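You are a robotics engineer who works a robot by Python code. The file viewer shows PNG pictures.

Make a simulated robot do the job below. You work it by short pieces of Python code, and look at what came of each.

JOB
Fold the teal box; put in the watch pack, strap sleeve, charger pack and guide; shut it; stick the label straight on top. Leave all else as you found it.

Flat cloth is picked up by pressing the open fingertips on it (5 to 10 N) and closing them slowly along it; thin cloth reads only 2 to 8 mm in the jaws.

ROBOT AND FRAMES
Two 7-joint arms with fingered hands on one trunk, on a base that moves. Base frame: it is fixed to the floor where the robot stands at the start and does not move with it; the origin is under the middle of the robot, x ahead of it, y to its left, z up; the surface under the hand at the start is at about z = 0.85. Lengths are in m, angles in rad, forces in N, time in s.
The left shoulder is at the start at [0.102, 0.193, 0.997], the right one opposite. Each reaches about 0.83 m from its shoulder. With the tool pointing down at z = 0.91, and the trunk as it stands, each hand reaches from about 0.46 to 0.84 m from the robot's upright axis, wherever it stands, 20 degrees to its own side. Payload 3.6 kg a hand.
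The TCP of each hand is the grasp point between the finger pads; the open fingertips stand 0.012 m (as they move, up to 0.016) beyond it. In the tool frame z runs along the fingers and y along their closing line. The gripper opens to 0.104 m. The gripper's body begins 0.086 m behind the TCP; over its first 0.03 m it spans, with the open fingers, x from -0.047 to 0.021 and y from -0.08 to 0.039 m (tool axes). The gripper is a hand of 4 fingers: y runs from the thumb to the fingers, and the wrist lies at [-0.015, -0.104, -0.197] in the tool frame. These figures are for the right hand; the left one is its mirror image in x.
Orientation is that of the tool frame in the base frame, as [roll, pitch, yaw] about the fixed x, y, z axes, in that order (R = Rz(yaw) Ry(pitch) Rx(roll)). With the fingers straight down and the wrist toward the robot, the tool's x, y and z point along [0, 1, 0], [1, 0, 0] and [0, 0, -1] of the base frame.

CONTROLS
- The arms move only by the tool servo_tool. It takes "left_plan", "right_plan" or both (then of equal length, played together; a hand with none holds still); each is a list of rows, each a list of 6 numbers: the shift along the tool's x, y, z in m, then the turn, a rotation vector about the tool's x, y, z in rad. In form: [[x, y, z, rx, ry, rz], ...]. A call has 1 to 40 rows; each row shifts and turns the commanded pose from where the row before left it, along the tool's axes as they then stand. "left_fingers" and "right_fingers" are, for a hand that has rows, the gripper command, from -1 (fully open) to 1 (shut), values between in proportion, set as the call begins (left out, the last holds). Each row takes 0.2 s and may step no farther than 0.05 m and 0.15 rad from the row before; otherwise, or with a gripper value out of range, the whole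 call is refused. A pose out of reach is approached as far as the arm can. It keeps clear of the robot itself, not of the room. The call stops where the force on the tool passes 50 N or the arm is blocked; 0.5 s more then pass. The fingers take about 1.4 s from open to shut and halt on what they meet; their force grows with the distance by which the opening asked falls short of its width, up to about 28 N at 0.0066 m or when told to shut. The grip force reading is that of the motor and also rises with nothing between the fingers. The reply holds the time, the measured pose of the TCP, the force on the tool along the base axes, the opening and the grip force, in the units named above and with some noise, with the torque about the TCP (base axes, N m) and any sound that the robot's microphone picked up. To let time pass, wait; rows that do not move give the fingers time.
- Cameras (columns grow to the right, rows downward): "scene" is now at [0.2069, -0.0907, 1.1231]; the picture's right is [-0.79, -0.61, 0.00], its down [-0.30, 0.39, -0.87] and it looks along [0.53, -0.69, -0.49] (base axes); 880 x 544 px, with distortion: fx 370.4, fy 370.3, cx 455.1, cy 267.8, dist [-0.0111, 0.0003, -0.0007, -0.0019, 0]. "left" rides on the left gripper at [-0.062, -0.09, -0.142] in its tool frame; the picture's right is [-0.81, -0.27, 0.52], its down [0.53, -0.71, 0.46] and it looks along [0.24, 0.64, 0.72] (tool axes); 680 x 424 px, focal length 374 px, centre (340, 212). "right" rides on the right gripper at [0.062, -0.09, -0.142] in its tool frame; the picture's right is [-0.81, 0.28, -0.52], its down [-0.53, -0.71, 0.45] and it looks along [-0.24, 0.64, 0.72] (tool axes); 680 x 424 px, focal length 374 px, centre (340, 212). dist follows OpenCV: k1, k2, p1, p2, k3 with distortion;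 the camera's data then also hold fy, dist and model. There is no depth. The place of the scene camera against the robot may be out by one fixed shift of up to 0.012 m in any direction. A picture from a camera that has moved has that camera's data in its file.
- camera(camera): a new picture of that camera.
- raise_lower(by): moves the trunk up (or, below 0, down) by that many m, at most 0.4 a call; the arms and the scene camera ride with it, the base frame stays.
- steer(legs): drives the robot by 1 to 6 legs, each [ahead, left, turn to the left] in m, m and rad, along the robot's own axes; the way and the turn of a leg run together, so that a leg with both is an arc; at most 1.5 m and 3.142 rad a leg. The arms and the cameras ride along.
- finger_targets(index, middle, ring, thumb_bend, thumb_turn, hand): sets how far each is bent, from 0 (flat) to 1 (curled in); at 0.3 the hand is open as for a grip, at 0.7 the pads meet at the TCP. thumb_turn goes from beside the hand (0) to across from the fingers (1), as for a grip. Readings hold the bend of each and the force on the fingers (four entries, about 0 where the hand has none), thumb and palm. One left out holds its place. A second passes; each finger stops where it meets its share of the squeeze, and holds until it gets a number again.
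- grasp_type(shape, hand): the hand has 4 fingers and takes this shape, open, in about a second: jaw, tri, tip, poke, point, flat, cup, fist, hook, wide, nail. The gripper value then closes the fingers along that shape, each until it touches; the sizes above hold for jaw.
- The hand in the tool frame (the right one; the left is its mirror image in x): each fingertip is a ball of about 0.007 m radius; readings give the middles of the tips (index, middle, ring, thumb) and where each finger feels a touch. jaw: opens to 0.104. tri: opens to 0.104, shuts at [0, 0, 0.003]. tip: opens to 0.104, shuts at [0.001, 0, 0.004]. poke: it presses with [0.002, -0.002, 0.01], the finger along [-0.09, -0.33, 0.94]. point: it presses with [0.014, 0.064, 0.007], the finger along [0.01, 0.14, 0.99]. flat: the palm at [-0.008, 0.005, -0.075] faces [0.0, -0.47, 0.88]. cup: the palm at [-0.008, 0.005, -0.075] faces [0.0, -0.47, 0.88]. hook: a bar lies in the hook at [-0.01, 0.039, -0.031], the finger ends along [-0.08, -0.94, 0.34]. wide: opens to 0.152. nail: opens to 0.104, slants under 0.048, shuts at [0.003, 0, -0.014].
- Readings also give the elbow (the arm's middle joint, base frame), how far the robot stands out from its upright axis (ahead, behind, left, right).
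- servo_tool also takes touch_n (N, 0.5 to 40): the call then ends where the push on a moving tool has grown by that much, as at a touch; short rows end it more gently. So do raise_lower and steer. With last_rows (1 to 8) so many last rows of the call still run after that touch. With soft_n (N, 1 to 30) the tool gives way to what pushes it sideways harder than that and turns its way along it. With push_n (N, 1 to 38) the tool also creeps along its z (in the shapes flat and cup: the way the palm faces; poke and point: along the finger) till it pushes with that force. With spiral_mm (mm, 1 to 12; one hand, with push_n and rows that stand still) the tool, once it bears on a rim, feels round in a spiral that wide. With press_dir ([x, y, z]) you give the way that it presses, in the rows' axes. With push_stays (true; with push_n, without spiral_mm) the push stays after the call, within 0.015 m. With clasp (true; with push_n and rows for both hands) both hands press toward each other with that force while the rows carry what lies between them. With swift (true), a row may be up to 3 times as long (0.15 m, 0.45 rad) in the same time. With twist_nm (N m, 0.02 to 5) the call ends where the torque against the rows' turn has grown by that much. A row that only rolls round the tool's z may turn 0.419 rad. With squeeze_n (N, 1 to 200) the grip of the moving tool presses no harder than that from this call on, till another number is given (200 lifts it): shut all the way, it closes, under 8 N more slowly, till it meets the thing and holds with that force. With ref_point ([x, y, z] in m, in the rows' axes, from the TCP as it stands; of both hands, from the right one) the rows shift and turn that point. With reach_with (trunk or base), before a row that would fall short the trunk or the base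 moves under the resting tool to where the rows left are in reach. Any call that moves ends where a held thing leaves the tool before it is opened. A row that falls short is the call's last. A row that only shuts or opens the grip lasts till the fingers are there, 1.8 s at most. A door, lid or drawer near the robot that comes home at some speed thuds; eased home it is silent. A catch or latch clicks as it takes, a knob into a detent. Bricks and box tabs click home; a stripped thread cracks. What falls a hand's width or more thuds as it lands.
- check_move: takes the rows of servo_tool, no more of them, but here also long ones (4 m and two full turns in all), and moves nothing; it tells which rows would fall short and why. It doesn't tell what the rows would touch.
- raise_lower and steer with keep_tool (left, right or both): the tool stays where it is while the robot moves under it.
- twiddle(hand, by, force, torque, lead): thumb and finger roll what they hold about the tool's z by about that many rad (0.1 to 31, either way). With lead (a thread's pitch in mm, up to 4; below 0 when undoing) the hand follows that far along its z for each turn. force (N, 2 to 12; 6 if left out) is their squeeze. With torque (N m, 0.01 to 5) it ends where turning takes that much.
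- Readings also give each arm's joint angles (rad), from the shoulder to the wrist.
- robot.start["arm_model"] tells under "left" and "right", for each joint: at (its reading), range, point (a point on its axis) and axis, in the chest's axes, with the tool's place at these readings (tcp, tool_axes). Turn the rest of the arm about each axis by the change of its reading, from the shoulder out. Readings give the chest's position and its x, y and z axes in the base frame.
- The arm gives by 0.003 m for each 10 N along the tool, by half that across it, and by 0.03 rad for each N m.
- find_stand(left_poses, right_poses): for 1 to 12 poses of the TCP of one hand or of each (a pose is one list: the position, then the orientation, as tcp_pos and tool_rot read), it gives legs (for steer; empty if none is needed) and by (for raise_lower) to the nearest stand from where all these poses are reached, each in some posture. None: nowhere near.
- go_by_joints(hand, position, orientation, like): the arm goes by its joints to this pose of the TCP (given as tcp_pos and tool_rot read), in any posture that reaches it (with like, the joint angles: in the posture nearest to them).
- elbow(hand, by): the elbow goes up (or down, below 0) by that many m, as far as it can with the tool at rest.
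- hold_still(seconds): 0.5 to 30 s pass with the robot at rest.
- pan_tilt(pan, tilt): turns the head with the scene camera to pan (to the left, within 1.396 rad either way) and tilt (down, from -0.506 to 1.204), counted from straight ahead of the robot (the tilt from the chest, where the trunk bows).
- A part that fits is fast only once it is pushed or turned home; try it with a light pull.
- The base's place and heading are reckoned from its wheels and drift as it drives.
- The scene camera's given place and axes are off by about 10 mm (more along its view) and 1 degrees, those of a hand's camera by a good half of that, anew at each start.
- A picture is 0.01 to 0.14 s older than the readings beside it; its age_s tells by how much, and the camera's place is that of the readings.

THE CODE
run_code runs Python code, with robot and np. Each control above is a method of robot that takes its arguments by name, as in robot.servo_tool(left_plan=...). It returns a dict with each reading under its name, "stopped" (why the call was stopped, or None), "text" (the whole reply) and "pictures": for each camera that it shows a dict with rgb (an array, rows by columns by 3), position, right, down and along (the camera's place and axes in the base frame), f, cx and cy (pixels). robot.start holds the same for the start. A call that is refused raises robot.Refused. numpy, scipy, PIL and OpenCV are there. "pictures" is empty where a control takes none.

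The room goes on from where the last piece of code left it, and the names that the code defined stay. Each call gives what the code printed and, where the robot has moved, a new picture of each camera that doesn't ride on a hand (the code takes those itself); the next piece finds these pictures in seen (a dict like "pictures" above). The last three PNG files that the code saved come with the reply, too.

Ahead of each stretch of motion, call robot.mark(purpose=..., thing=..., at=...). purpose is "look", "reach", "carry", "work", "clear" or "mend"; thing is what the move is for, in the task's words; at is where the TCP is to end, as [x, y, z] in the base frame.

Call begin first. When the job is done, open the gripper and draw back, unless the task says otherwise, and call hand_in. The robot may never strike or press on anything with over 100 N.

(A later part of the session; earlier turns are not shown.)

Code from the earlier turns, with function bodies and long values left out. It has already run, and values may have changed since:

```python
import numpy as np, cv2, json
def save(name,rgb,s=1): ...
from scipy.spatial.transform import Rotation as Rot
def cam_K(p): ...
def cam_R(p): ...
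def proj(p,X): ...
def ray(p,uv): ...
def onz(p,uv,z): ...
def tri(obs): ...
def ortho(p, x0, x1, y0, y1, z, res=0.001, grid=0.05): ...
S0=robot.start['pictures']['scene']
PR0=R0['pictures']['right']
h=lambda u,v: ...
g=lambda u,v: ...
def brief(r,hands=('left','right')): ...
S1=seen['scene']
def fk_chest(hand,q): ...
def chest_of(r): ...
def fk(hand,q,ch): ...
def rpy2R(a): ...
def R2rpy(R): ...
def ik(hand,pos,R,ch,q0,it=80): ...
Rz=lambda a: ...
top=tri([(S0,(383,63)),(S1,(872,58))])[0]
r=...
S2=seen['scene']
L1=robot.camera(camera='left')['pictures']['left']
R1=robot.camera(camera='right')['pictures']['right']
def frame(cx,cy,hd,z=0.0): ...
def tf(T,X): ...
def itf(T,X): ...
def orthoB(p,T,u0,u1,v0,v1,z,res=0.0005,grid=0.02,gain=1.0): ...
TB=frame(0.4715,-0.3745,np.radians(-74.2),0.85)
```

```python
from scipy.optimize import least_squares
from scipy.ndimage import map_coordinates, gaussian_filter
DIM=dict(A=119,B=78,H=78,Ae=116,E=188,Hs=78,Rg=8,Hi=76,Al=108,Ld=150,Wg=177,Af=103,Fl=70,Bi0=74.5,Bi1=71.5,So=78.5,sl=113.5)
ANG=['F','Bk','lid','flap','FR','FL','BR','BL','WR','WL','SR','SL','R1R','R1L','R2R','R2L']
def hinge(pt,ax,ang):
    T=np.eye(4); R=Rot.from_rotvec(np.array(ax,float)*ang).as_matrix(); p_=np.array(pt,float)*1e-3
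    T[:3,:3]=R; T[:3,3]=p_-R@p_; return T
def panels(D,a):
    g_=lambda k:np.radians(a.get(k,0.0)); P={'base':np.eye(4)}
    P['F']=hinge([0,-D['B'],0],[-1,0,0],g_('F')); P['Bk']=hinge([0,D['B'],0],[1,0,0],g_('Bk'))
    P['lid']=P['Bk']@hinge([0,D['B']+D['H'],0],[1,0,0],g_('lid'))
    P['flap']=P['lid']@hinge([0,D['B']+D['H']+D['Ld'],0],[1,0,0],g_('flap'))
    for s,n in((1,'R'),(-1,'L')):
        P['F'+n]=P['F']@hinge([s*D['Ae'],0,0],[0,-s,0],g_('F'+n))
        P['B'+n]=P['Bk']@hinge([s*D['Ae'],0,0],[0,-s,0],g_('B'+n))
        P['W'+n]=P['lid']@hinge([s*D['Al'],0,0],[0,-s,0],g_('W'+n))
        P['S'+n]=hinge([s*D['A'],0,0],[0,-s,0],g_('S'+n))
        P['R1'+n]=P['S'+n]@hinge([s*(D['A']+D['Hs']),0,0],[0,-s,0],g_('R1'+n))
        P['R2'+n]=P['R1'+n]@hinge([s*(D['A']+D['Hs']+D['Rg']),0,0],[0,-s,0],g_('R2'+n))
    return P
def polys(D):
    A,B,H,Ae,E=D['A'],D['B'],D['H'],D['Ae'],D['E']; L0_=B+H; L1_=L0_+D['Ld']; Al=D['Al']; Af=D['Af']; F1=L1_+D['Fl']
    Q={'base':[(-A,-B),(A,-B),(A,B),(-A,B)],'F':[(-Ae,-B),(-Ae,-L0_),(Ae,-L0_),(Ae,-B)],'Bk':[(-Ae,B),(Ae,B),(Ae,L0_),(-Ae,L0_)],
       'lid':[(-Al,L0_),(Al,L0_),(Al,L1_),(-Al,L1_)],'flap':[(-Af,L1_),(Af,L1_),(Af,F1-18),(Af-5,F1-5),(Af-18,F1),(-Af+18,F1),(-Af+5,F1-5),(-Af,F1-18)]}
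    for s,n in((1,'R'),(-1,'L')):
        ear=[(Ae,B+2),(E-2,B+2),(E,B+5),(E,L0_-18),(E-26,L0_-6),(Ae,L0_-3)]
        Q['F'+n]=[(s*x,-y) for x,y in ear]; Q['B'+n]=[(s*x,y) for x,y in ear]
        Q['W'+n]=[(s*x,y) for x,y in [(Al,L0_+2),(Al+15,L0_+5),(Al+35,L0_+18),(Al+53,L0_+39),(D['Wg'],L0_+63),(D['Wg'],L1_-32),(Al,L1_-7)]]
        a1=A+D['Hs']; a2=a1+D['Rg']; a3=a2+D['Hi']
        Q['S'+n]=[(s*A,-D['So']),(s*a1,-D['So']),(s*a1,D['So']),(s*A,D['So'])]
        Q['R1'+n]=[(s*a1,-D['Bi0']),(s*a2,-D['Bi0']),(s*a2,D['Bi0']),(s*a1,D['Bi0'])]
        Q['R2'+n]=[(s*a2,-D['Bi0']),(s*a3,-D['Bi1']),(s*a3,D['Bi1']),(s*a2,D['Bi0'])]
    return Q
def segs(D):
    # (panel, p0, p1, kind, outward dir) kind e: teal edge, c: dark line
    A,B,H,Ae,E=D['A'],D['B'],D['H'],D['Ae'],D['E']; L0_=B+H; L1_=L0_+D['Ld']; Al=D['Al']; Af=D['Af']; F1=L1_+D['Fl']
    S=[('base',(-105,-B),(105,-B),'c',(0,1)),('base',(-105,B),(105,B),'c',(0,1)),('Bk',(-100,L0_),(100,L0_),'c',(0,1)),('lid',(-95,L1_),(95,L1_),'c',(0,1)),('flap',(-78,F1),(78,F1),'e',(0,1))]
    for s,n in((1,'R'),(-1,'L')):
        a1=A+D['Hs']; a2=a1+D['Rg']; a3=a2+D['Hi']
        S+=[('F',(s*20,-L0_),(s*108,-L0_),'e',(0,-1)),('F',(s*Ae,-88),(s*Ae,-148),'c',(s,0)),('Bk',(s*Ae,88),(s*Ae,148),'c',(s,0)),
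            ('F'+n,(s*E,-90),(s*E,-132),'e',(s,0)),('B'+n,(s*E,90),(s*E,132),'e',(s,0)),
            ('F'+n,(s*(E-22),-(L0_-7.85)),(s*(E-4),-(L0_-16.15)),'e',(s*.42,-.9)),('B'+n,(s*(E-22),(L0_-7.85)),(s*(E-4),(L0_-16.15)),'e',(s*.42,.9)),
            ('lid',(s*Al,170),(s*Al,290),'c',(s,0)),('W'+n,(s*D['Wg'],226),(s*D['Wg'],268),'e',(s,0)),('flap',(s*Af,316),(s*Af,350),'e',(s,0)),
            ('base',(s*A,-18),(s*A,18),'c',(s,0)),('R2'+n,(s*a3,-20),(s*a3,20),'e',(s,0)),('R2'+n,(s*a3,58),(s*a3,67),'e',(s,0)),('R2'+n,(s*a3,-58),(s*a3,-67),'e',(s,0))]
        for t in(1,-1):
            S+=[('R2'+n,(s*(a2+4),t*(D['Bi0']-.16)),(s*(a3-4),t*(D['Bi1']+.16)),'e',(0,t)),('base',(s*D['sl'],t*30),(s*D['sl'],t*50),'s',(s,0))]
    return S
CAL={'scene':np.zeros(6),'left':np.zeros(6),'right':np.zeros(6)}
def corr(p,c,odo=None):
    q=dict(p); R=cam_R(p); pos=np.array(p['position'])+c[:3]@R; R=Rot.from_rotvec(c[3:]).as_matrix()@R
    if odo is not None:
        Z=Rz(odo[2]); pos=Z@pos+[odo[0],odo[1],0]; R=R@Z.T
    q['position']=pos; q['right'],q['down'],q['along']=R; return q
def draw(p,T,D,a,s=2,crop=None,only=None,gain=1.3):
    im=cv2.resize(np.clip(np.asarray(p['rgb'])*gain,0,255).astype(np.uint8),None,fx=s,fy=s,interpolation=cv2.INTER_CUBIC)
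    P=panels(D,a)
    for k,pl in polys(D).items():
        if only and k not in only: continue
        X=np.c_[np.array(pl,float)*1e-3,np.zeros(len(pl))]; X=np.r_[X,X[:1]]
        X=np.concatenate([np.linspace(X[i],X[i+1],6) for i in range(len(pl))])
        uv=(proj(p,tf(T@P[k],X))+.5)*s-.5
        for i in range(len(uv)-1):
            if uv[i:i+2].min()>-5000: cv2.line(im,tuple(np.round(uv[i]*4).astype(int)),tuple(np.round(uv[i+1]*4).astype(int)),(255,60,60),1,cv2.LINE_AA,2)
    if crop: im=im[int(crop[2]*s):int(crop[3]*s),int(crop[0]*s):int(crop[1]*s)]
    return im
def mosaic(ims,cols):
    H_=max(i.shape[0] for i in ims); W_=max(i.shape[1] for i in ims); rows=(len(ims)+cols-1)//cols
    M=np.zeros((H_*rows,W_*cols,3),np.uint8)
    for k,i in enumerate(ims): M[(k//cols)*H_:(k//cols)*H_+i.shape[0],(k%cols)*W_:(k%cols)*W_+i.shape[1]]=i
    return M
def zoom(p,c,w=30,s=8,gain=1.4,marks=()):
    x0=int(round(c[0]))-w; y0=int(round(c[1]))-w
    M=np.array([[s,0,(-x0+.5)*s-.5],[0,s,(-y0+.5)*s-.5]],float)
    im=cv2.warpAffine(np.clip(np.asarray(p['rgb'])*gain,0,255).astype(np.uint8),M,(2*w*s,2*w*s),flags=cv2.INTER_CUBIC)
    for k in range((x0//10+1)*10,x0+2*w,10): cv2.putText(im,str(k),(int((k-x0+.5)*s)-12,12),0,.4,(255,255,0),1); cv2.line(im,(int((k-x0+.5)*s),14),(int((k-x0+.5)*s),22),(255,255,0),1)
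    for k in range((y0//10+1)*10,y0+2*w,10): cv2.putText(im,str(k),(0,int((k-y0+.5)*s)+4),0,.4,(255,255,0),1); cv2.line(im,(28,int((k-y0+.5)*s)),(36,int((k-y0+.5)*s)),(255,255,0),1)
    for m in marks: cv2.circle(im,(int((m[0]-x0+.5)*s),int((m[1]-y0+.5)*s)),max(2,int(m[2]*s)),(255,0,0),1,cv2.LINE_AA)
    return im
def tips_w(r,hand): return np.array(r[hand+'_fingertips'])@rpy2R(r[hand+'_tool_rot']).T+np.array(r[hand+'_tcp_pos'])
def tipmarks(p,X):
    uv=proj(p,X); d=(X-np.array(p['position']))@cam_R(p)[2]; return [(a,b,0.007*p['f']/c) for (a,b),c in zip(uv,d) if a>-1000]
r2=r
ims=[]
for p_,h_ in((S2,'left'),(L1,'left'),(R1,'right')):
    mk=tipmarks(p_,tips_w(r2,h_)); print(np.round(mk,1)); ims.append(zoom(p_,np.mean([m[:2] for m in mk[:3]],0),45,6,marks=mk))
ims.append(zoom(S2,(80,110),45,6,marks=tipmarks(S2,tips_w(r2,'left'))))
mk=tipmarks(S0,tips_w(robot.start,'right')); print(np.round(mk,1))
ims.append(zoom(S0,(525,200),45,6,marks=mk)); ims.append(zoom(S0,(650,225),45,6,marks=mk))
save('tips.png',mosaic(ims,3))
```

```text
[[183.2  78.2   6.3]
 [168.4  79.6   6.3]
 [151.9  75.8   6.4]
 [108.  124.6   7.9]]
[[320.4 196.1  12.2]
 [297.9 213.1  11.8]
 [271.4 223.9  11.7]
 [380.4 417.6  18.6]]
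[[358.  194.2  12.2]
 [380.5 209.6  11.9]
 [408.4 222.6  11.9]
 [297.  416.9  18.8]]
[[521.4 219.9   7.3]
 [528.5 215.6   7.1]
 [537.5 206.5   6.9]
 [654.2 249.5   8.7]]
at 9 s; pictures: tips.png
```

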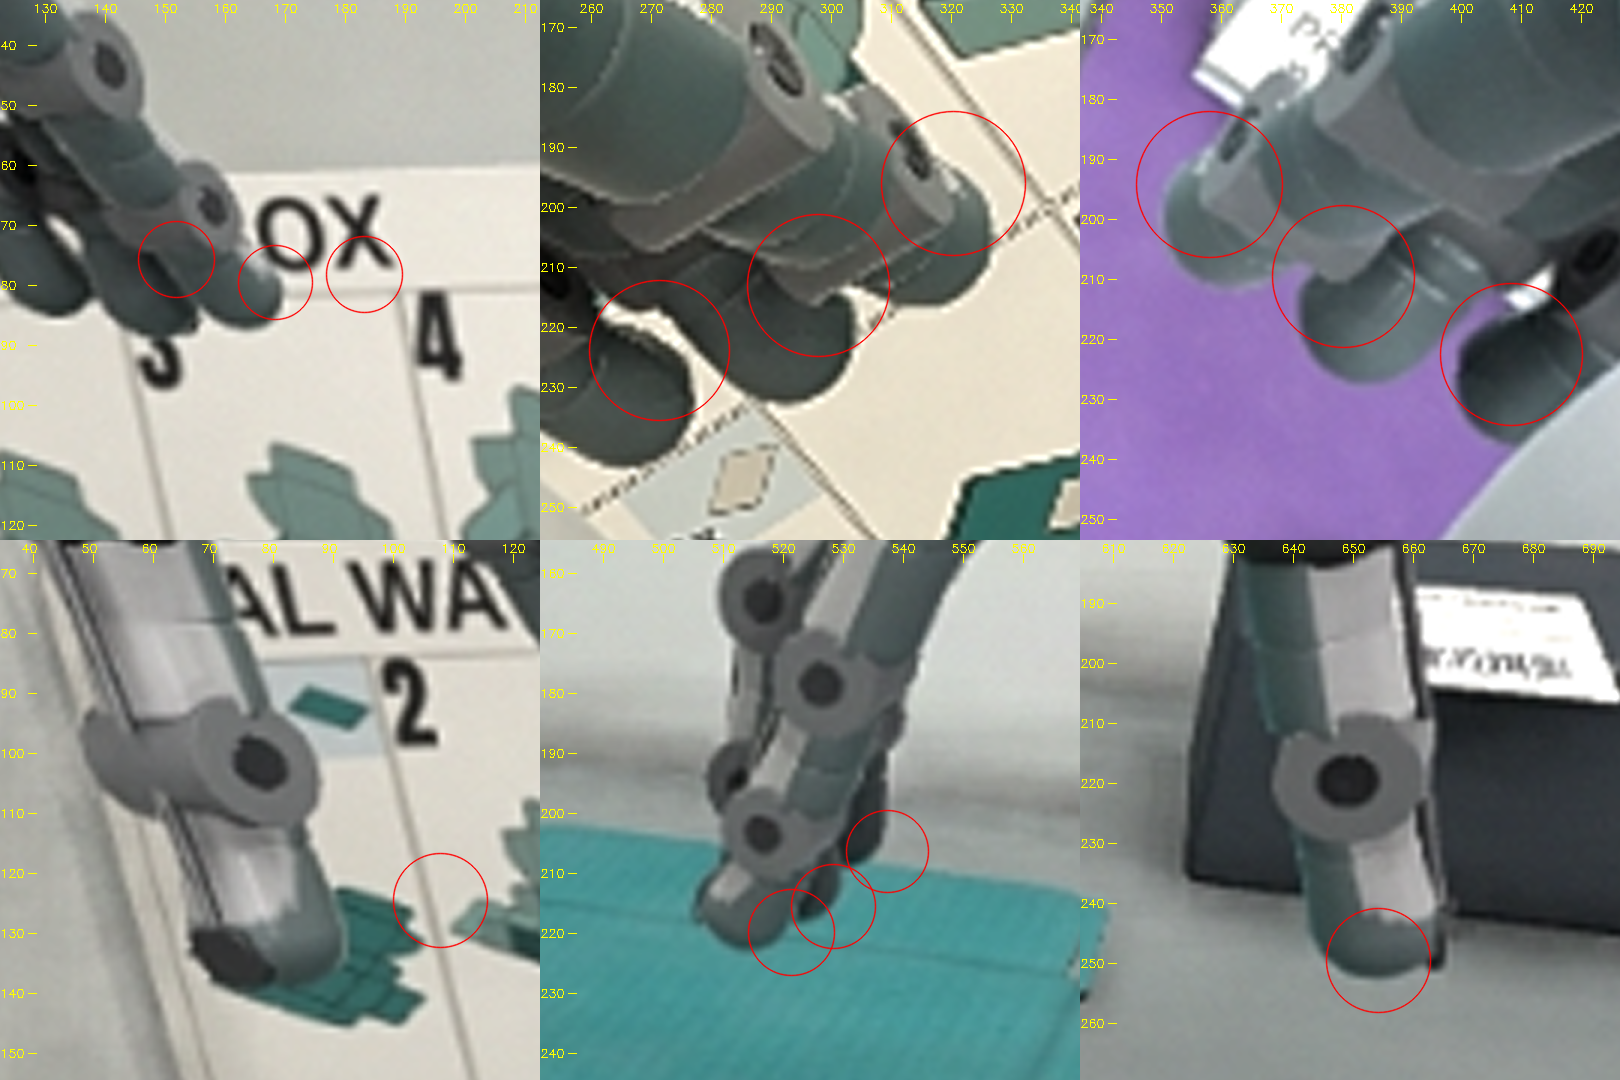

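```python
def o2px(p,T,u0,v1,pt,z=0.003,res=0.0005): return proj(p,tf(T,[[u0+pt[0]*res,v1-pt[1]*res,z]]))[0]
def feat(D):
    a3=D['A']+D['Hs']+D['Rg']+D['Hi']; s=D['sl']
    F={'sBL':('base',(-s,40)),'sFL':('base',(-s,-40)),'sBR':('base',(s,40)),'sFR':('base',(s,-40)),
    'iLB':('R2L',(-a3,D['Bi1'])),'iLF':('R2L',(-a3,-D['Bi1'])),'iRB':('R2R',(a3,D['Bi1'])),'iRF':('R2R',(a3,-D['Bi1'])),
    'wL':('WL',(-D['Wg'],D['B']+D['H']+D['Ld']-32)),'wR':('WR',(D['Wg'],D['B']+D['H']+D['Ld']-32))}
    return F
T0_=frame(0.453,-0.388,np.radians(-77.5),0.85)
zz=lambda u,v,s,x0=0,y0=0:np.array([(u+.5)/s-.5+x0,(v+.5)/s-.5+y0])
PIC={'S0':(S0,'scene',1),'S1':(S1,'scene',1),'P0':(PR0,'right',1),'S2':(S2,'scene',0),'L1':(L1,'left',0),'R1':(R1,'right',0)}
PT={'S2':{k:o2px(S2,TB,-.31,.41,v) for k,v in dict(sBL=(387,734),sFL=(385,898),sBR=(843,732),sFR=(841,898),iLB=(53,676),iLF=(51,960),iRB=(1191,669),iRF=(1186,961),wL=(265,268),wR=(981,255)).items()},
'P0':{k:o2px(PR0,T0_,-.31,.2,v) for k,v in dict(sBL=(402,322),sFL=(401,483),sBR=(847,324),sFR=(847,486),iLB=(70,262),iLF=(70,542)).items()},
'R1':{k:o2px(R1,TB,-.1,.41,v) for k,v in dict(sBR=(434,740),sFR=(431,902),iRB=(769,689),iRF=(762,972),wR=(574,283)).items()},
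'L1':dict(iLB=zz(686,468,1.4),wL=zz(686,238,1.4)),
'S0':{k:zz(*v,2) for k,v in dict(sFL=(684,607),sBL=(759,547),sBR=(1069,618),sFR=(1028,704),iLF=(462,577),iLB=(611,492)).items()},
'S1':{k:zz(*v,2.6,460,100) for k,v in dict(sFL=(509,500),sBL=(625,477),sFR=(798,865),sBR=(944,824),iLF=(336,338),iLB=(512,309),wL=(850,352)).items()}}
TIP=[('S2',tips_w(r2,'left'),[(163.3,80.5),(148.5,81.5),(131,78.5),(83,129.5)]),('L1',tips_w(r2,'left')[:3],[(315,205),(292,220.5),(265.5,231.3)]),
     ('R1',tips_w(r2,'right')[:3],[(362,201),(384.5,215.3),(411,225.5)]),('S0',tips_w(robot.start,'right'),[(514,215),(522,211),(530.5,202),(652,243.5)])]
DK=list(DIM); AK=['F','Bk','lid','flap','FR','FL','BR','BL','WR','WL','SR','SL','R2R','R2L']
HEAD={'S0':-0.004,'S1':-0.004,'S2':-1.273}
def unpack(x):
    c={'scene':x[0:6],'left':x[6:12],'right':x[12:18]}; sh=x[18:21]; odo=x[21:24]
    T=frame(x[24],x[25],x[26],x[27]); D={k:DIM[k]+x[28+i] for i,k in enumerate(DK)}; n=28+len(DK)
    a={k:x[n+i] for i,k in enumerate(AK)}
    return c,sh,odo,T,D,a
def campose(n,c,sh,odo,use_odo=True):
    p,cam,old=PIC[n]
    if cam=='scene': p=dict(p); p['position']=np.array(p['position'])+Rz(HEAD[n])@sh
    return corr(p,c[cam],odo if (old and use_odo) else None)
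x0=np.r_[np.zeros(24),0.4715,-0.3745,np.radians(-74.2),0.853,np.zeros(len(DK)),np.full(len(AK),1.0)]
sig=np.r_[[.008,.008,.012,.015,.015,.015],[.004,.004,.006,.008,.008,.008]*2,[.006]*3,.02,.02,.04,1,1,1,.01,[3.]*len(DK),[3.]*len(AK)]
def resid(x,EO=None):
    c,sh,odo,T,D,a=unpack(x); P=panels(D,a); F=feat(D); R_=[(x-x0)/sig]
    cp={n:campose(n,c,sh,odo) for n in PIC}
    for n,d in PT.items():
        X=np.array([tf(T@P[F[k][0]],[F[k][1][0]*1e-3,F[k][1][1]*1e-3,0]) for k in d])
        R_.append((proj(cp[n],X)-np.array(list(d.values()))).ravel()/1.0)
    for n,X,uv in TIP: R_.append((proj(campose(n,c,sh,odo,False),X)-np.array(uv)).ravel()/1.5)
    if EO:
        SG=segs(D)
        for n,(si,t,uv,nr) in EO.items():
            E0=np.array([tf(T@P[s[0]],[s[1][0]*1e-3,s[1][1]*1e-3,0]) for s in SG]); E1=np.array([tf(T@P[s[0]],[s[2][0]*1e-3,s[2][1]*1e-3,0]) for s in SG])
            X=E0[si]*(1-t[:,None])+E1[si]*t[:,None]
            R_.append(((proj(cp[n],X)-uv)*nr).sum(1)/0.7)
    return np.concatenate(R_)
sol=least_squares(resid,x0,x_scale=sig.clip(0,3),loss='soft_l1'); x=sol.x
def chan(p):
    im=np.asarray(p['rgb']).astype(float); return (im[...,1]+im[...,2])/2-im[...,0], im.mean(2)
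def find_edges(p,T,D,a,rng=3.0):
    te,lu=chan(p); P=panels(D,a); out=[]
    for i,s in enumerate(segs(D)):
        Tp=T@P[s[0]]; n=max(2,int(np.hypot(s[1][0]-s[2][0],s[1][1]-s[2][1])/14))
        for t in np.linspace(0,1,n):
            q=(np.array(s[1])*(1-t)+np.array(s[2])*t)*1e-3; d=np.array(s[2])-np.array(s[1]); d=d/np.linalg.norm(d)*1e-3
            uv=proj(p,tf(Tp,[[q[0],q[1],0],[q[0]+d[0],q[1]+d[1],0],[q[0]+s[4][0]*1e-3,q[1]+s[4][1]*1e-3,0]]))
            if uv[0].min()<8 or uv[0,0]>te.shape[1]-8 or uv[0,1]>te.shape[0]-8: continue
            tg=uv[1]-uv[0]; tg/=np.linalg.norm(tg); nr=np.array([-tg[1],tg[0]]); nr*=np.sign(nr@(uv[2]-uv[0]))
            ks=np.arange(-rng-2,rng+2.01,.25); G=uv[0]+ks[:,None,None]*nr+np.arange(-2,2.1)[None,:,None]*tg
            pt=map_coordinates(te,[G[...,1],G[...,0]],order=1).mean(1); pl=map_coordinates(lu,[G[...,1],G[...,0]],order=1).mean(1)
            if pt[:4].mean()<22: continue
            if s[3]=='e':
                hi,lo=pt[:5].mean(),pt[-5:].mean()
                if hi-lo<20: continue
                j=np.argmax(pt<(hi+lo)/2)
                if j==0: continue
                k=ks[j-1]+.25*(pt[j-1]-(hi+lo)/2)/(pt[j-1]-pt[j])
            else:
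                if pt[-4:].mean()<22: continue
                pr=pl if s[3]=='c' else pt
                pr=gaussian_filter(pr,2); j=8+np.argmin(pr[8:-8])
                if j in(8,len(pr)-9) or min(pr[j-8],pr[j+8])-pr[j]<1.0: continue
                k=ks[j]+.25*.5*(pr[j-1]-pr[j+1])/(pr[j-1]-2*pr[j]+pr[j+1])
            out.append((i,t,uv[0]+k*nr,nr))
    return tuple(np.array([o[j] for o in out]) for j in range(4))
for it in range(3):
    c,sh,odo,T,D,a=unpack(x)
    EO={n:find_edges(campose(n,c,sh,odo),T,D,a,3 if it<2 else 2) for n in PIC}
    sol=least_squares(resid,x,x_scale=sig.clip(0,3),loss='soft_l1',args=(EO,),max_nfev=25); x=sol.x
    print({n:len(v[0]) for n,v in EO.items()},np.sqrt(np.mean(sol.fun**2)))
c,sh,odo,T,D,a=unpack(x); sd=np.sqrt(np.diag(np.linalg.inv(sol.jac.T@sol.jac)))
print(c,sh,odo,x[24:28],sd[24:28]); print({k:round(v,1) for k,v in D.items()}); print({k:(round(v,1),round(s,1)) for (k,v),s in zip(a.items(),sd[-len(AK):])})
for n,X,uv in TIP: print(n,(proj(campose(n,c,sh,odo,False),X)-np.array(uv)).round(1).tolist())
save('fit.png',mosaic([draw(campose(n,c,sh,odo),T,D,a,1.2) for n in('S0','S2','P0','R1')],2))
```

```text
{'S0': 161, 'S1': 118, 'P0': 98, 'S2': 182, 'L1': 51, 'R1': 79} 0.7395043144901094
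{'S0': 162, 'S1': 123, 'P0': 102, 'S2': 182, 'L1': 61, 'R1': 77} 0.7580665001530316
{'S0': 164, 'S1': 126, 'P0': 102, 'S2': 182, 'L1': 61, 'R1': 76} 0.7230489402779395
{'scene': array([ 0.0043,  0.0008,  0.0114, -0.0008,  0.0014, -0.0301]), 'left': array([ 0.0036, -0.006 ,  0.0031,  0.0093,  0.0039, -0.0037]), 'right': array([ 0.0025, -0.0062, -0.0004,  0.0103,  0.005 , -0.002 ])} [-0.0024 -0.004  -0.0016] [ 0.0021 -0.0076  0.0369] [ 0.4708 -0.377  -1.3278  0.8515] [0.0009 0.0008 0.0021 0.0008]
{'A': np.float64(118.6), 'B': np.float64(76.9), 'H': np.float64(78.6), 'Ae': np.float64(115.2), 'E': np.float64(188.0), 'Hs': np.float64(77.8), 'Rg': np.float64(7.8), 'Hi': np.float64(75.8), 'Al': np.float64(107.2), 'Ld': np.float64(149.4), 'Wg': np.float64(176.4), 'Af': np.float64(102.7), 'Fl': np.float64(72.0), 'Bi0': np.float64(73.7), 'Bi1': np.float64(70.7), 'So': np.float64(78.5), 'sl': np.float64(112.1)}
{'F': (np.float64(0.6), np.float64(0.2)), 'Bk': (np.float64(-0.6), np.float64(0.2)), 'lid': (np.float64(0.6), np.float64(0.3)), 'flap': (np.float64(-0.1), np.float64(0.8)), 'FR': (np.float64(-0.6), np.float64(0.5)), 'FL': (np.float64(-0.2), np.float64(0.4)), 'BR': (np.float64(0.7), np.float64(0.6)), 'BL': (np.float64(-0.2), np.float64(0.4)), 'WR': (np.float64(0.6), np.float64(1.0)), 'WL': (np.float64(-0.1), np.float64(0.6)), 'SR': (np.float64(-0.3), np.float64(0.4)), 'SL': (np.float64(0.0), np.float64(0.4)), 'R2R': (np.float64(1.1), np.float64(1.1)), 'R2L': (np.float64(-0.4), np.float64(0.9))}
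S2 [[0.0, -1.5], [-0.2, -0.5], [0.3, -1.0], [0.4, -2.3]]
L1 [[0.3, -1.9], [0.7, -0.4], [0.5, -0.2]]
R1 [[-6.5, 0.1], [-6.4, 0.8], [-5.1, 3.5]]
S0 [[-0.4, -0.0], [-0.9, -0.6], [-0.2, -1.3], [0.4, -2.3]]
at 9 s; pictures: none, as the robot has not moved
```

```python
import os; print(os.listdir('.'))
save('fit2.png',mosaic([draw(campose(n,c,sh,odo),T,D,a,1.0) for n in('S0','S2','P0','R1')],2))
```

```text
['o3.png', 'now.json', '.link', 's0.png', 'fit.png', '.new', 'tips.png', '.mark', 'lr.png', '.shown', 's2.png', 'o1.png', 'l0.png', 'card.png', 'printed.txt', 'r0z.png', 's0z.png', 'o2.png', 's1z.png', 'pics', 'r0.png']
at 9 s; pictures: fit2.png
```

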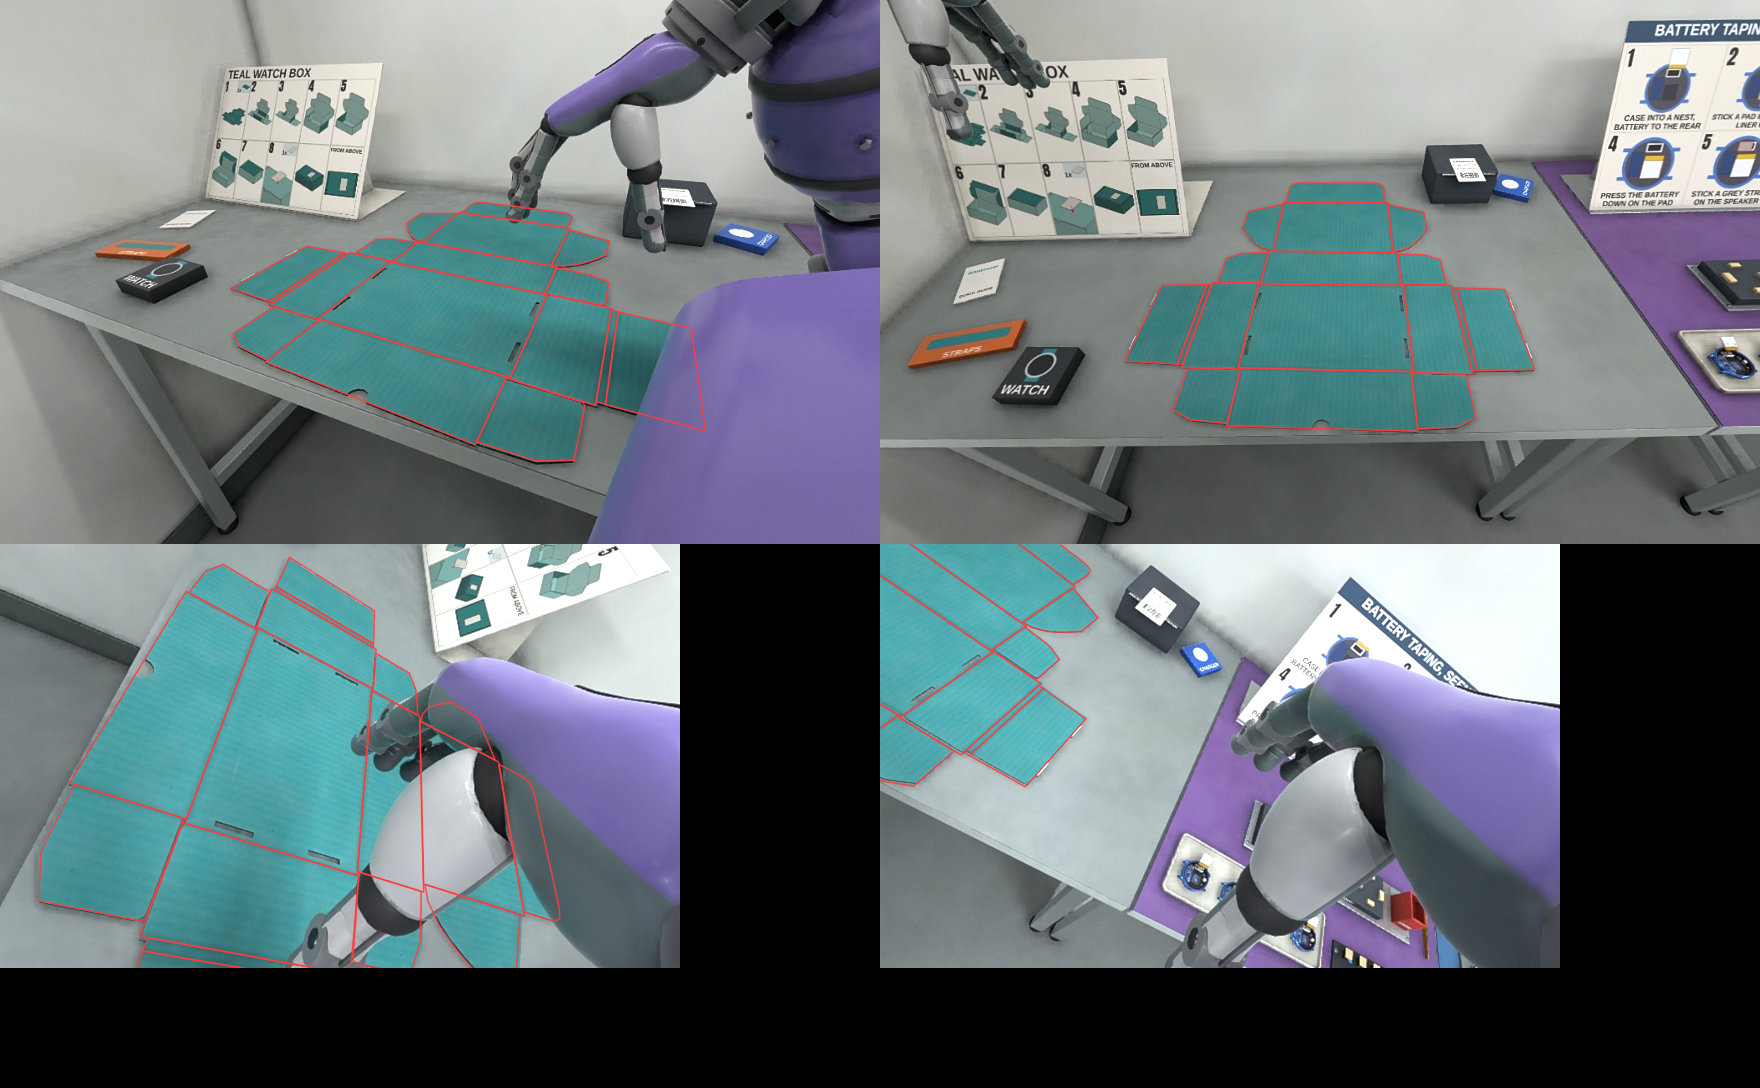

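```python
from scipy.spatial.transform import Slerp
from scipy.interpolate import CubicSpline, PchipInterpolator
CAL={k:np.array(v) for k,v in c.items()}; SH=np.array(sh); DIM={k:float(v) for k,v in D.items()}
TBOX=T.copy()          # blank: middle of the base panel, z on its top face
TW=TBOX.copy(); TW[2,3]=0.849   # work frame: u right, v away, z over the table
ST={'r':r2}
def cal(p,cam):
    if cam=='scene': p=dict(p); p['position']=np.array(p['position'])+Rz(ST['r']['robot x, y, heading'][2])@SH
    return corr(p,CAL[cam])
RAW=[]
def pic(cam):
    p=robot.camera(camera=cam)['pictures'][cam]; RAW.append((cam,p,ST['r'])); q=cal(p,cam); q['id']=len(RAW)-1; return q
Rx=lambda a:Rot.from_rotvec([a,0,0]).as_matrix(); Ry=lambda a:Rot.from_rotvec([0,a,0]).as_matrix()
R_dn=np.array([[-1,0,0],[0,1,0],[0,0,-1.]]).T     # tool axes in the work frame: fingers down, wrist toward the robot
def ori(yaw=0,pitch=0,roll=0):
    # yaw: to the left; pitch: fingers swing forward; roll: about the heading, positive = fingers swing to the left
    return Rz(np.radians(yaw))@Ry(np.radians(roll))@Rx(np.radians(pitch))@R_dn
def at(pt,R,ref=(0,0,0)): return (np.array(pt,float)-R@np.array(ref,float),R)
def meas(hand,r=None):
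    r=r or ST['r']; return itf(TW,r[hand+'_tcp_pos']),TW[:3,:3].T@rpy2R(r[hand+'_tool_rot'])
def tips(hand,r=None): return itf(TW,tips_w(r or ST['r'],hand))
def ypr(R):
    e=Rot.from_matrix(R@R_dn.T).as_euler('ZYX',degrees=True); return np.round([e[0],e[2],e[1]],1)
CMD={h_:meas(h_) for h_ in('left','right')}
def dense(start,wps,blend=0.03):
    W=[start]+list(wps); P_=[];Q_=[]
    for (p0,R0_),(p1,R1_) in zip(W[:-1],W[1:]):
        rv=Rot.from_matrix(R0_.T@R1_).as_rotvec(); L=max(np.linalg.norm(p1-p0),np.linalg.norm(rv)/3); n=max(1,int(np.ceil(L/0.0005)))
        t=np.arange(n)/n; P_.append(p0+t[:,None]*(p1-p0)); Q_.append((Rot.from_matrix(R0_)*Rot.from_rotvec(t[:,None]*rv)).as_quat())
    P_=np.r_[np.concatenate(P_),[W[-1][0]]]; Q_=np.r_[np.concatenate(Q_),[Rot.from_matrix(W[-1][1]).as_quat()]]
    for i in range(1,len(Q_)):
        if Q_[i]@Q_[i-1]<0: Q_[i]*=-1
    k=min(int(blend/0.0005),len(P_)-1)
    if k>1 and len(wps)>1:
        w=np.hanning(2*k+1); w/=w.sum()
        def sm(Z):
            Ze=np.r_[2*Z[0]-Z[k:0:-1],Z,2*Z[-1]-Z[-2:-k-2:-1]]
            return np.stack([np.convolve(Ze[:,j],w,'valid') for j in range(Z.shape[1])],1)
        P_=sm(P_); Q_=sm(Q_)
    Rr=Rot.from_quat(Q_)
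    ds=np.maximum(np.linalg.norm(np.diff(P_,axis=0),axis=1),(Rr[:-1].inv()*Rr[1:]).magnitude()/3)+1e-9
    return P_,Rr,np.r_[0,np.cumsum(ds)]
def profile(n,ease=True):
    v=np.ones(n)
    if ease and n>=4: v[0]=v[-1]=0.45
    if ease and n>=8: v[0]=v[-1]=0.3; v[1]=v[-2]=0.7
    return np.cumsum(v)/v.sum()
def plan(left=None,right=None,step=0.04,blend=0.03,ease=True,n=None,hold=0,start=None):
    st=start or CMD; Dn={h_:dense(st[h_],w,blend) for h_,w in(('left',left),('right',right)) if w}
    L=max(d[2][-1] for d in Dn.values())
    if n is None:
        n=1
        while L*np.diff(np.r_[0,profile(n,ease)]).max()>step: n+=1
    out={}
    for h_,(P_,Rr,s) in Dn.items():
        ss=np.clip(profile(n,ease)*s[-1],0,s[-1]); Rm=Slerp(s,Rr)(ss).as_matrix()
        out[h_]=[(np.array([np.interp(t,s,P_[:,j]) for j in range(3)]),Rm[i]) for i,t in enumerate(ss)]
        out[h_]+=[out[h_][-1]]*hold
    return out
def torows(st,poses):
    rows=[]; p0,R0_=st
    for p1,R1_ in poses:
        rows.append([round(float(v),6) for v in np.r_[R0_.T@(p1-p0),Rot.from_matrix(R0_.T@R1_).as_rotvec()]]); p0,R0_=p1,R1_
    return rows
def check(pl):
    for h_,ps in pl.items():
        rows=torows(CMD[h_],ps)
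        if len(rows)>40:
            idx=np.unique(np.linspace(0,len(ps)-1,40).round().astype(int)); rows=torows(CMD[h_],[ps[i] for i in idx])
        print(h_,len(ps),robot.check_move(**{h_+'_plan':rows})['text'].replace('\n',' | '))
def simq(hand,poses,r=None):
    r=r or ST['r']; ch=chest_of(r); q=np.array(r[hand+'_joint angles']); out=[]
    for p_,R in poses:
        q,e,pts=ik(hand,tf(TW,p_),TW[:3,:3]@R,ch,q); out.append((q,e,itf(TW,pts)))
    return out
def show(r=None,hands=('left','right')):
    r=r or ST['r']; print('t',r.get('time_s'),'stopped:',r.get('stopped'),{k:v for k,v in r.items() if k not in robot.start and k!='pictures'})
    for h_ in hands:
        p_,R=meas(h_,r); print(' ',h_,'tcp',(p_*1000).round(1),'cmd err',((p_-CMD[h_][0])*1000).round(1),'ypr',ypr(R),'F',(TW[:3,:3].T@np.array(r[h_+'_ft_force'])).round(1),'gap',r[h_+'_finger_gap'],'ff',r[h_+'_finger forces'],'bend',r[h_+'_bend'])
        print('     tips',(tips(h_,r)*1000).round(1).tolist(),'elbow',(itf(TW,r[h_+'_elbow'])*1000).round(),'q',np.round(r[h_+'_joint angles'],2))
LOG=[]
def run(pl,resync=False,**kw):
    n=len(next(iter(pl.values()))); r=None
    for i in range(0,n,40):
        args={h_+'_plan':torows(CMD[h_],ps[i:i+40]) for h_,ps in pl.items()}
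        r=robot.servo_tool(**args,**kw); ST['r']=r; LOG.append(r)
        for h_,ps in pl.items(): CMD[h_]=ps[i:i+40][-1]
        if r['stopped'] or resync:
            for h_ in pl: CMD[h_]=meas(h_)
        if r['stopped']: break
    return r
def upd(r): ST['r']=r; LOG.append(r); return r
def mark(purpose,thing,pl=None,hand=None,pt=None):
    if pt is None: pt=pl[hand or next(iter(pl))][-1][0]
    robot.mark(purpose=purpose,thing=thing,at=[round(float(v),4) for v in tf(TW,pt)])
show()
S2c=cal(S2,'scene')
print('table edge',itf(TW,onz(S2c,[zz(400,878,2),zz(900,869,2),zz(1300,862,2)],0.849)))
pl=plan(left=[at((-0.13,0.03,0.16),ori(-70)),at((-0.07,0.025,0.035),ori(-80))],right=[at((0.2,-0.19,0.18),ori(30,25)),at((0.07,-0.195,0.045),ori(45,40))],blend=0.08)
check(pl)
for h_ in pl:
    o=simq(h_,pl[h_]); print(h_,o[-1][0],max(e for _,e,_ in o),o[-1][2][[3,5]])
```

```text
t 8.8 stopped: None {'cut short': 'leg 1'}
  left tcp [-303.6   28.   321.8] cmd err [0. 0. 0.] ypr [ 3.3  0.1 -0.2] F [ 0.5 -0.3  0.3] gap 0.1034 ff [0.0, 0.0, 0.0, 0.0, 0.0, 0.1] bend [0.3, 0.3, 0.3, 0.3, 0.97]
     tips [[-300.5, 86.4, 318.8], [-318.0, 85.8, 317.2], [-335.1, 86.0, 321.0], [-300.2, -30.9, 319.8]] elbow [-403. -270.  324.] q [ 1.67  0.89 -0.56  1.7   1.04 -1.78  0.45]
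  right tcp [ 416.8 -188.5  361.9] cmd err [0. 0. 0.] ypr [3.3 0.  0.1] F [-0.2 -0.1 -0.3] gap 0.1035 ff [0.1, 0.0, 0.0, 0.1, 0.0, 0.0] bend [0.3, 0.3, 0.3, 0.3, 0.97]
     tips [[407.1, -131.0, 359.3], [424.0, -128.8, 358.1], [441.6, -128.3, 362.7], [420.5, -247.4, 360.6]] elbow [ 534. -411.  313.] q [ 0.38  1.32  1.1   2.2   1.65 -2.    0.45]
table edge [[-0.2898 -0.1758  0.    ]
 [ 0.0108 -0.1612  0.    ]
 [ 0.2496 -0.1512  0.    ]]
left 16 every row is in reach | left fingertips at the last pose, as now bent (base frame): [[0.49, -0.401, 0.881], [0.495, -0.417, 0.88], [0.501, -0.433, 0.884], [0.599, -0.36, 0.882]]
right 16 right hand would fall short: row 4, 5, 6, 7, 8, 9, 10, 11, 12, 13, 14, 15, 16 (row 4: joint 4 at its end (1 is at the shoulder); short by 0.009 m and 0.017 rad; another posture of the arm reaches the last pose; with reach_with the robot looks for a place from which the rows are in reach) | right fingertips at the last pose, as now bent (base frame): [[0.398, -0.222, 0.929], [0.391, -0.238, 0.929], [0.38, -0.251, 0.932], [0.318, -0.181, 0.855]]
left [ 1.2747  0.4757 -0.7839  1.3835  1.3599 -1.3591 -0.8794] 0.00017165534597803658 [[-0.2975 -0.2377  0.1911]
 [-0.1754  0.0214  0.2324]]
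right [-0.2392 -0.3764  0.2232  2.4525  1.1182 -1.2124 -1.3211] 0.08064087707157516 [[ 0.1249 -0.6011  0.1152]
 [ 0.2269 -0.3306  0.1289]]
at 9 s; pictures: scene
```

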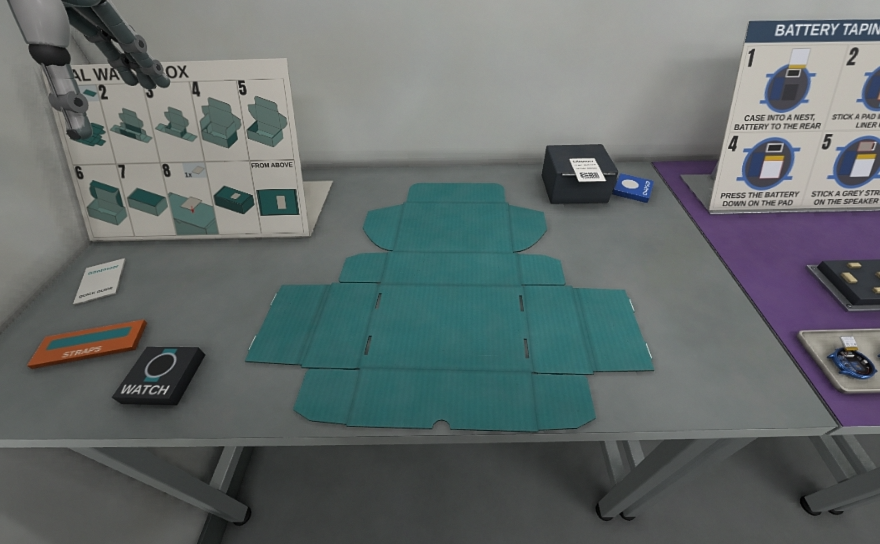

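```python
pl=plan(left=[at((-0.15,0.03,0.17),ori(-60)),at((-0.07,0.025,0.035),ori(-80))],right=[at((0.27,-0.13,0.15),ori(25,12)),at((0.07,-0.185,0.055),ori(45,38))],blend=0.08)
check(pl)
for h_ in pl:
    o=simq(h_,pl[h_]); print(h_,o[-1][0],max(e for _,e,_ in o),o[-1][2][[3,5]]); print(np.array([q for q,_,_ in o]).round(2)[::3])
```

```text
left 15 every row is in reach | left fingertips at the last pose, as now bent (base frame): [[0.49, -0.402, 0.881], [0.496, -0.418, 0.88], [0.502, -0.434, 0.884], [0.599, -0.36, 0.882]]
right 15 right hand would fall short: row 6, 7, 8, 9, 10, 11, 12, 13, 14, 15 (row 6: joint 4 at its end (1 is at the shoulder); short by 0.038 m and 0.052 rad; another posture of the arm reaches the last pose; with reach_with the robot looks for a place from which the rows are in reach) | right fingertips at the last pose, as now bent (base frame): [[0.401, -0.233, 0.937], [0.394, -0.248, 0.937], [0.383, -0.261, 0.94], [0.319, -0.19, 0.866]]
left [ 1.2772  0.4781 -0.7892  1.3837  1.3636 -1.3556 -0.8785] 0.00018769709817225303 [[-0.2981 -0.2376  0.1917]
 [-0.1754  0.0214  0.2324]]
[[ 1.65  0.89 -0.55  1.71  1.06 -1.76  0.44]
 [ 1.53  0.87 -0.54  1.75  1.17 -1.63  0.22]
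 [ 1.45  0.81 -0.57  1.72  1.29 -1.52 -0.08]
 [ 1.4   0.69 -0.64  1.62  1.38 -1.48 -0.43]
 [ 1.3   0.54 -0.75  1.47  1.37 -1.38 -0.76]]
right [-0.1798 -0.3906  0.2183  2.4888  1.0198 -1.2675 -1.2308] 0.03408461489344845 [[ 0.1197 -0.5854  0.1077]
 [ 0.2247 -0.3184  0.1461]]
[[ 0.37  1.3   1.09  2.23  1.64 -1.98  0.45]
 [ 0.29  1.07  0.94  2.47  1.49 -1.78  0.39]
 [ 0.22  0.85  0.61  2.5   1.22 -1.5   0.16]
 [ 0.16  0.32  0.42  2.5   1.04 -1.39 -0.34]
 [-0.08 -0.31  0.31  2.5   1.01 -1.33 -1.07]]
at 9 s; pictures: scene
```

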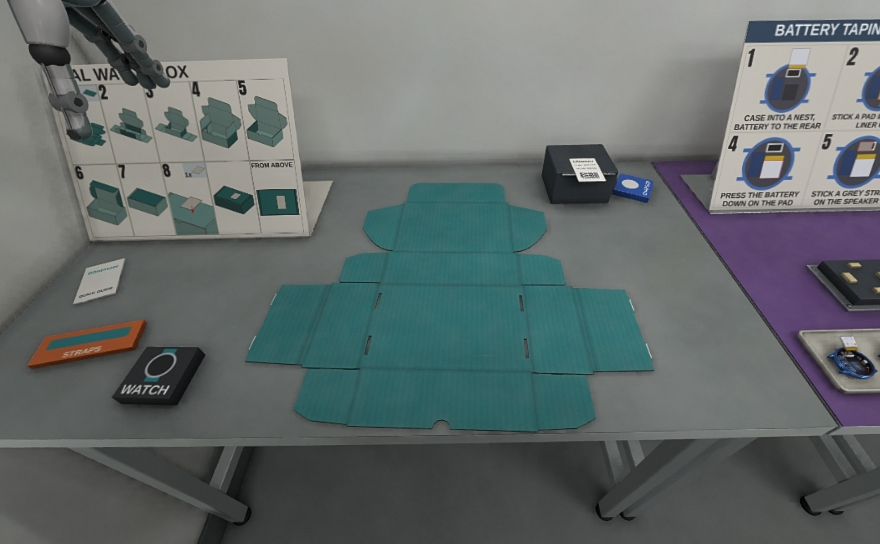

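```python
ch=chest_of(ST['r']); q=np.array(ST['r']['right_joint angles'])
for q4 in (0.04,0.3,0.6,2.3,2.5):
    q[3]=q4; pts=fk('right',q,ch)[2]; print(q4,np.linalg.norm(pts[5]-pts[1]))
print('shoulder',itf(TW,pts[1]))
TH=np.array([0,-0.059,0.0013])
for o_ in [(55,50,-20),(45,50,-10),(30,55,0),(60,45,-25)]:
    R=ori(*o_)
    pl=plan(right=[at((0.30,-0.15,0.15),ori(25,15),TH),at((0.08,-0.20,0.01),R,TH),at((0.08,-0.185,-0.01),R,TH),at((0.08,-0.16,0.045),R,TH),at((0.08,-0.11,0.07),R,TH),at((0.08,-0.05,0.06),R,TH)],blend=0.03)
    print(o_, R[:,2].round(2)); check(pl); o=simq('right',pl['right']); print(max(q[3] for q,_,_ in o),o[-1][0],o[-1][2][[3,5]].tolist())
```

```text
0.04 0.601072021979463
0.3 0.6020049929111968
0.6 0.5904849758983329
2.3 0.29908169210700025
2.5 0.2455468115324117
shoulder [ 0.2245 -0.4384  0.3639]
(55, 50, -20) [-0.5   0.62 -0.6 ]
right 21 right hand would fall short: row 8, 9, 10, 11, 12, 13, 14, 15 (row 8: joint 4 at its end (1 is at the shoulder); short by 0.022 m and 0.052 rad; another posture of the arm reaches the last pose; with reach_with the robot looks for a place from which the rows are in reach) | right fingertips at the last pose, as now bent (base frame): [[0.465, -0.341, 0.99], [0.46, -0.356, 0.995], [0.452, -0.369, 1.004], [0.381, -0.347, 0.908]]
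2.50327 [ 0.3281 -0.0691  0.0765  2.127   1.1769 -1.0889 -1.3672] [[0.20523068172373335, -0.43920886109381596, 0.051049258801297404], [0.2184180612413545, -0.16838622138814088, 0.1523518197467697]]
(45, 50, -10) [-0.46  0.62 -0.63]
right 20 right hand would fall short: row 8, 9, 10, 11, 12, 13, 14 (row 8: joint 4 at its end (1 is at the shoulder); short by 0.02 m and 0.052 rad; another posture of the arm reaches the last pose; with reach_with the robot looks for a place from which the rows are in reach) | right fingertips at the last pose, as now bent (base frame): [[0.457, -0.368, 0.995], [0.45, -0.383, 0.998], [0.439, -0.396, 1.003], [0.381, -0.347, 0.908]]
2.50327 [ 0.3076 -0.2252  0.1329  2.1633  1.0133 -1.0668 -1.2063] [[0.15904369777384075, -0.44769696473125153, 0.057509891360997156], [0.2072796615125186, -0.17910132765031356, 0.15400601997276997]]
(30, 55, 0) [-0.41  0.71 -0.57]
right 20 right hand would fall short: row 8, 9, 10, 11, 12, 13, 14 (row 8: joint 4 at its end (1 is at the shoulder); short by 0.013 m and 0.017 rad; another posture of the arm reaches the last pose; with reach_with the robot looks for a place from which the rows are in reach) | right fingertips at the last pose, as now bent (base frame): [[0.432, -0.392, 1.003], [0.421, -0.405, 1.003], [0.407, -0.414, 1.006], [0.381, -0.347, 0.908]]
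2.50327 [ 0.2039 -0.3741  0.1451  2.1905  0.9792 -0.8453 -1.1726] [[0.11655157966544737, -0.47909348182577205, 0.07246108333300405], [0.18738031032026517, -0.20588087476346706, 0.13664962147652737]]
(60, 45, -25) [-0.46  0.61 -0.64]
right 22 right hand would fall short: row 9, 10, 11, 12, 13, 14, 15, 16 (row 9: joint 4 at its end (1 is at the shoulder); short by 0.035 m and 0.122 rad; another posture of the arm reaches the last pose; with reach_with the robot looks for a place from which the rows are in reach) | right fingertips at the last pose, as now bent (base frame): [[0.472, -0.332, 0.98], [0.469, -0.347, 0.987], [0.462, -0.36, 0.997], [0.381, -0.347, 0.908]]
2.50327 [ 0.359  -0.1     0.0789  2.1426  1.0905 -1.2038 -1.4083] [[0.1951607833273923, -0.4300721450451023, 0.05194452482964196], [0.21336140344951984, -0.1640884380265261, 0.16465140173808068]]
at 9 s; pictures: scene
```

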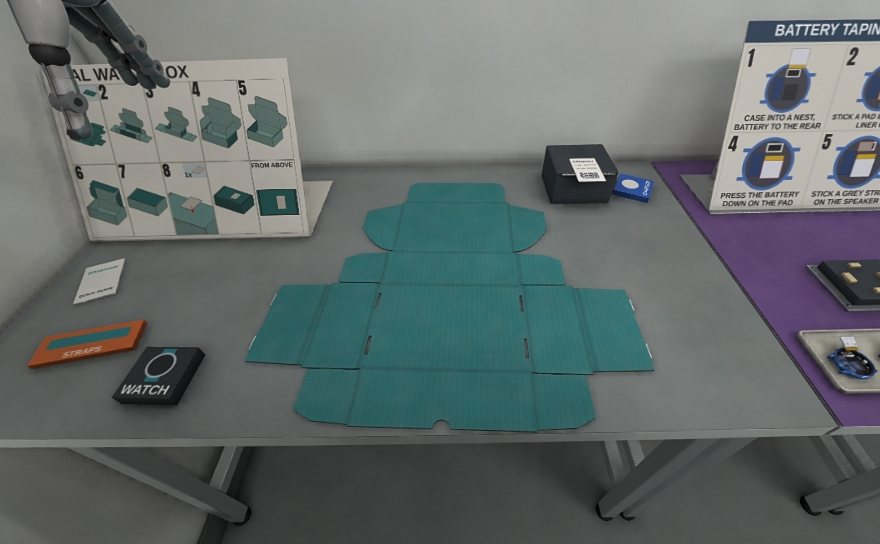

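```python
SHO=itf(TW,pts[1])
def wd(ps,hand='right'):
    sx=1 if hand=='right' else -1
    sh_=itf(TW,fk(hand,ST['r'][hand+'_joint angles'],chest_of(ST['r']))[2][1])
    return np.array([np.linalg.norm(p_+R@np.array([-0.015*sx,-0.1045,-0.1972])-sh_) for p_,R in ps]).round(3)
def front_arc(phi,rad=0.068,off=0.007,hv=-0.077-0.018,u=0.09):
    f=np.radians(phi); return np.array([u,hv-rad*np.cos(f)-off*np.sin(f),0.001+rad*np.sin(f)-off*np.cos(f)])
for oa,ob in [((60,55,-10),(75,45,0)),((65,58,-15),(80,45,-5))]:
    Ra,Rb=ori(*oa),ori(*ob)
    w=[at((0.33,-0.15,0.14),ori(45,20),TH),at((0.16,-0.19,0.02),ori(70,50,-5),TH),at((0.10,-0.19,-0.008),Ra,TH),at(front_arc(0),Ra,TH),at(front_arc(20),Ra,TH),at(front_arc(60),Rb,TH),at(front_arc(90),Rb,TH),at(front_arc(125),Rb,TH)]
    pl=plan(right=w,blend=0.02); print(Ra[:,2].round(2),wd(pl['right'])); check(pl)
```

```text
[-0.66  0.5  -0.56] [0.318 0.305 0.289 0.279 0.275 0.278 0.288 0.296 0.291 0.291 0.297 0.307 0.322 0.331 0.333 0.339 0.325 0.328 0.338 0.362 0.388 0.399]
right 22 every row is in reach | right fingertips at the last pose, as now bent (base frame): [[0.452, -0.334, 0.991], [0.453, -0.351, 0.991], [0.45, -0.368, 0.994], [0.368, -0.338, 0.909]]
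[-0.71  0.48 -0.51] [0.318 0.305 0.29  0.28  0.276 0.277 0.285 0.297 0.292 0.291 0.294 0.303 0.316 0.332 0.338 0.35  0.345 0.336 0.337 0.343 0.368 0.393 0.404]
right 23 every row is in reach | right fingertips at the last pose, as now bent (base frame): [[0.451, -0.319, 0.99], [0.454, -0.336, 0.991], [0.452, -0.353, 0.995], [0.368, -0.338, 0.909]]
at 9 s; pictures: scene
```

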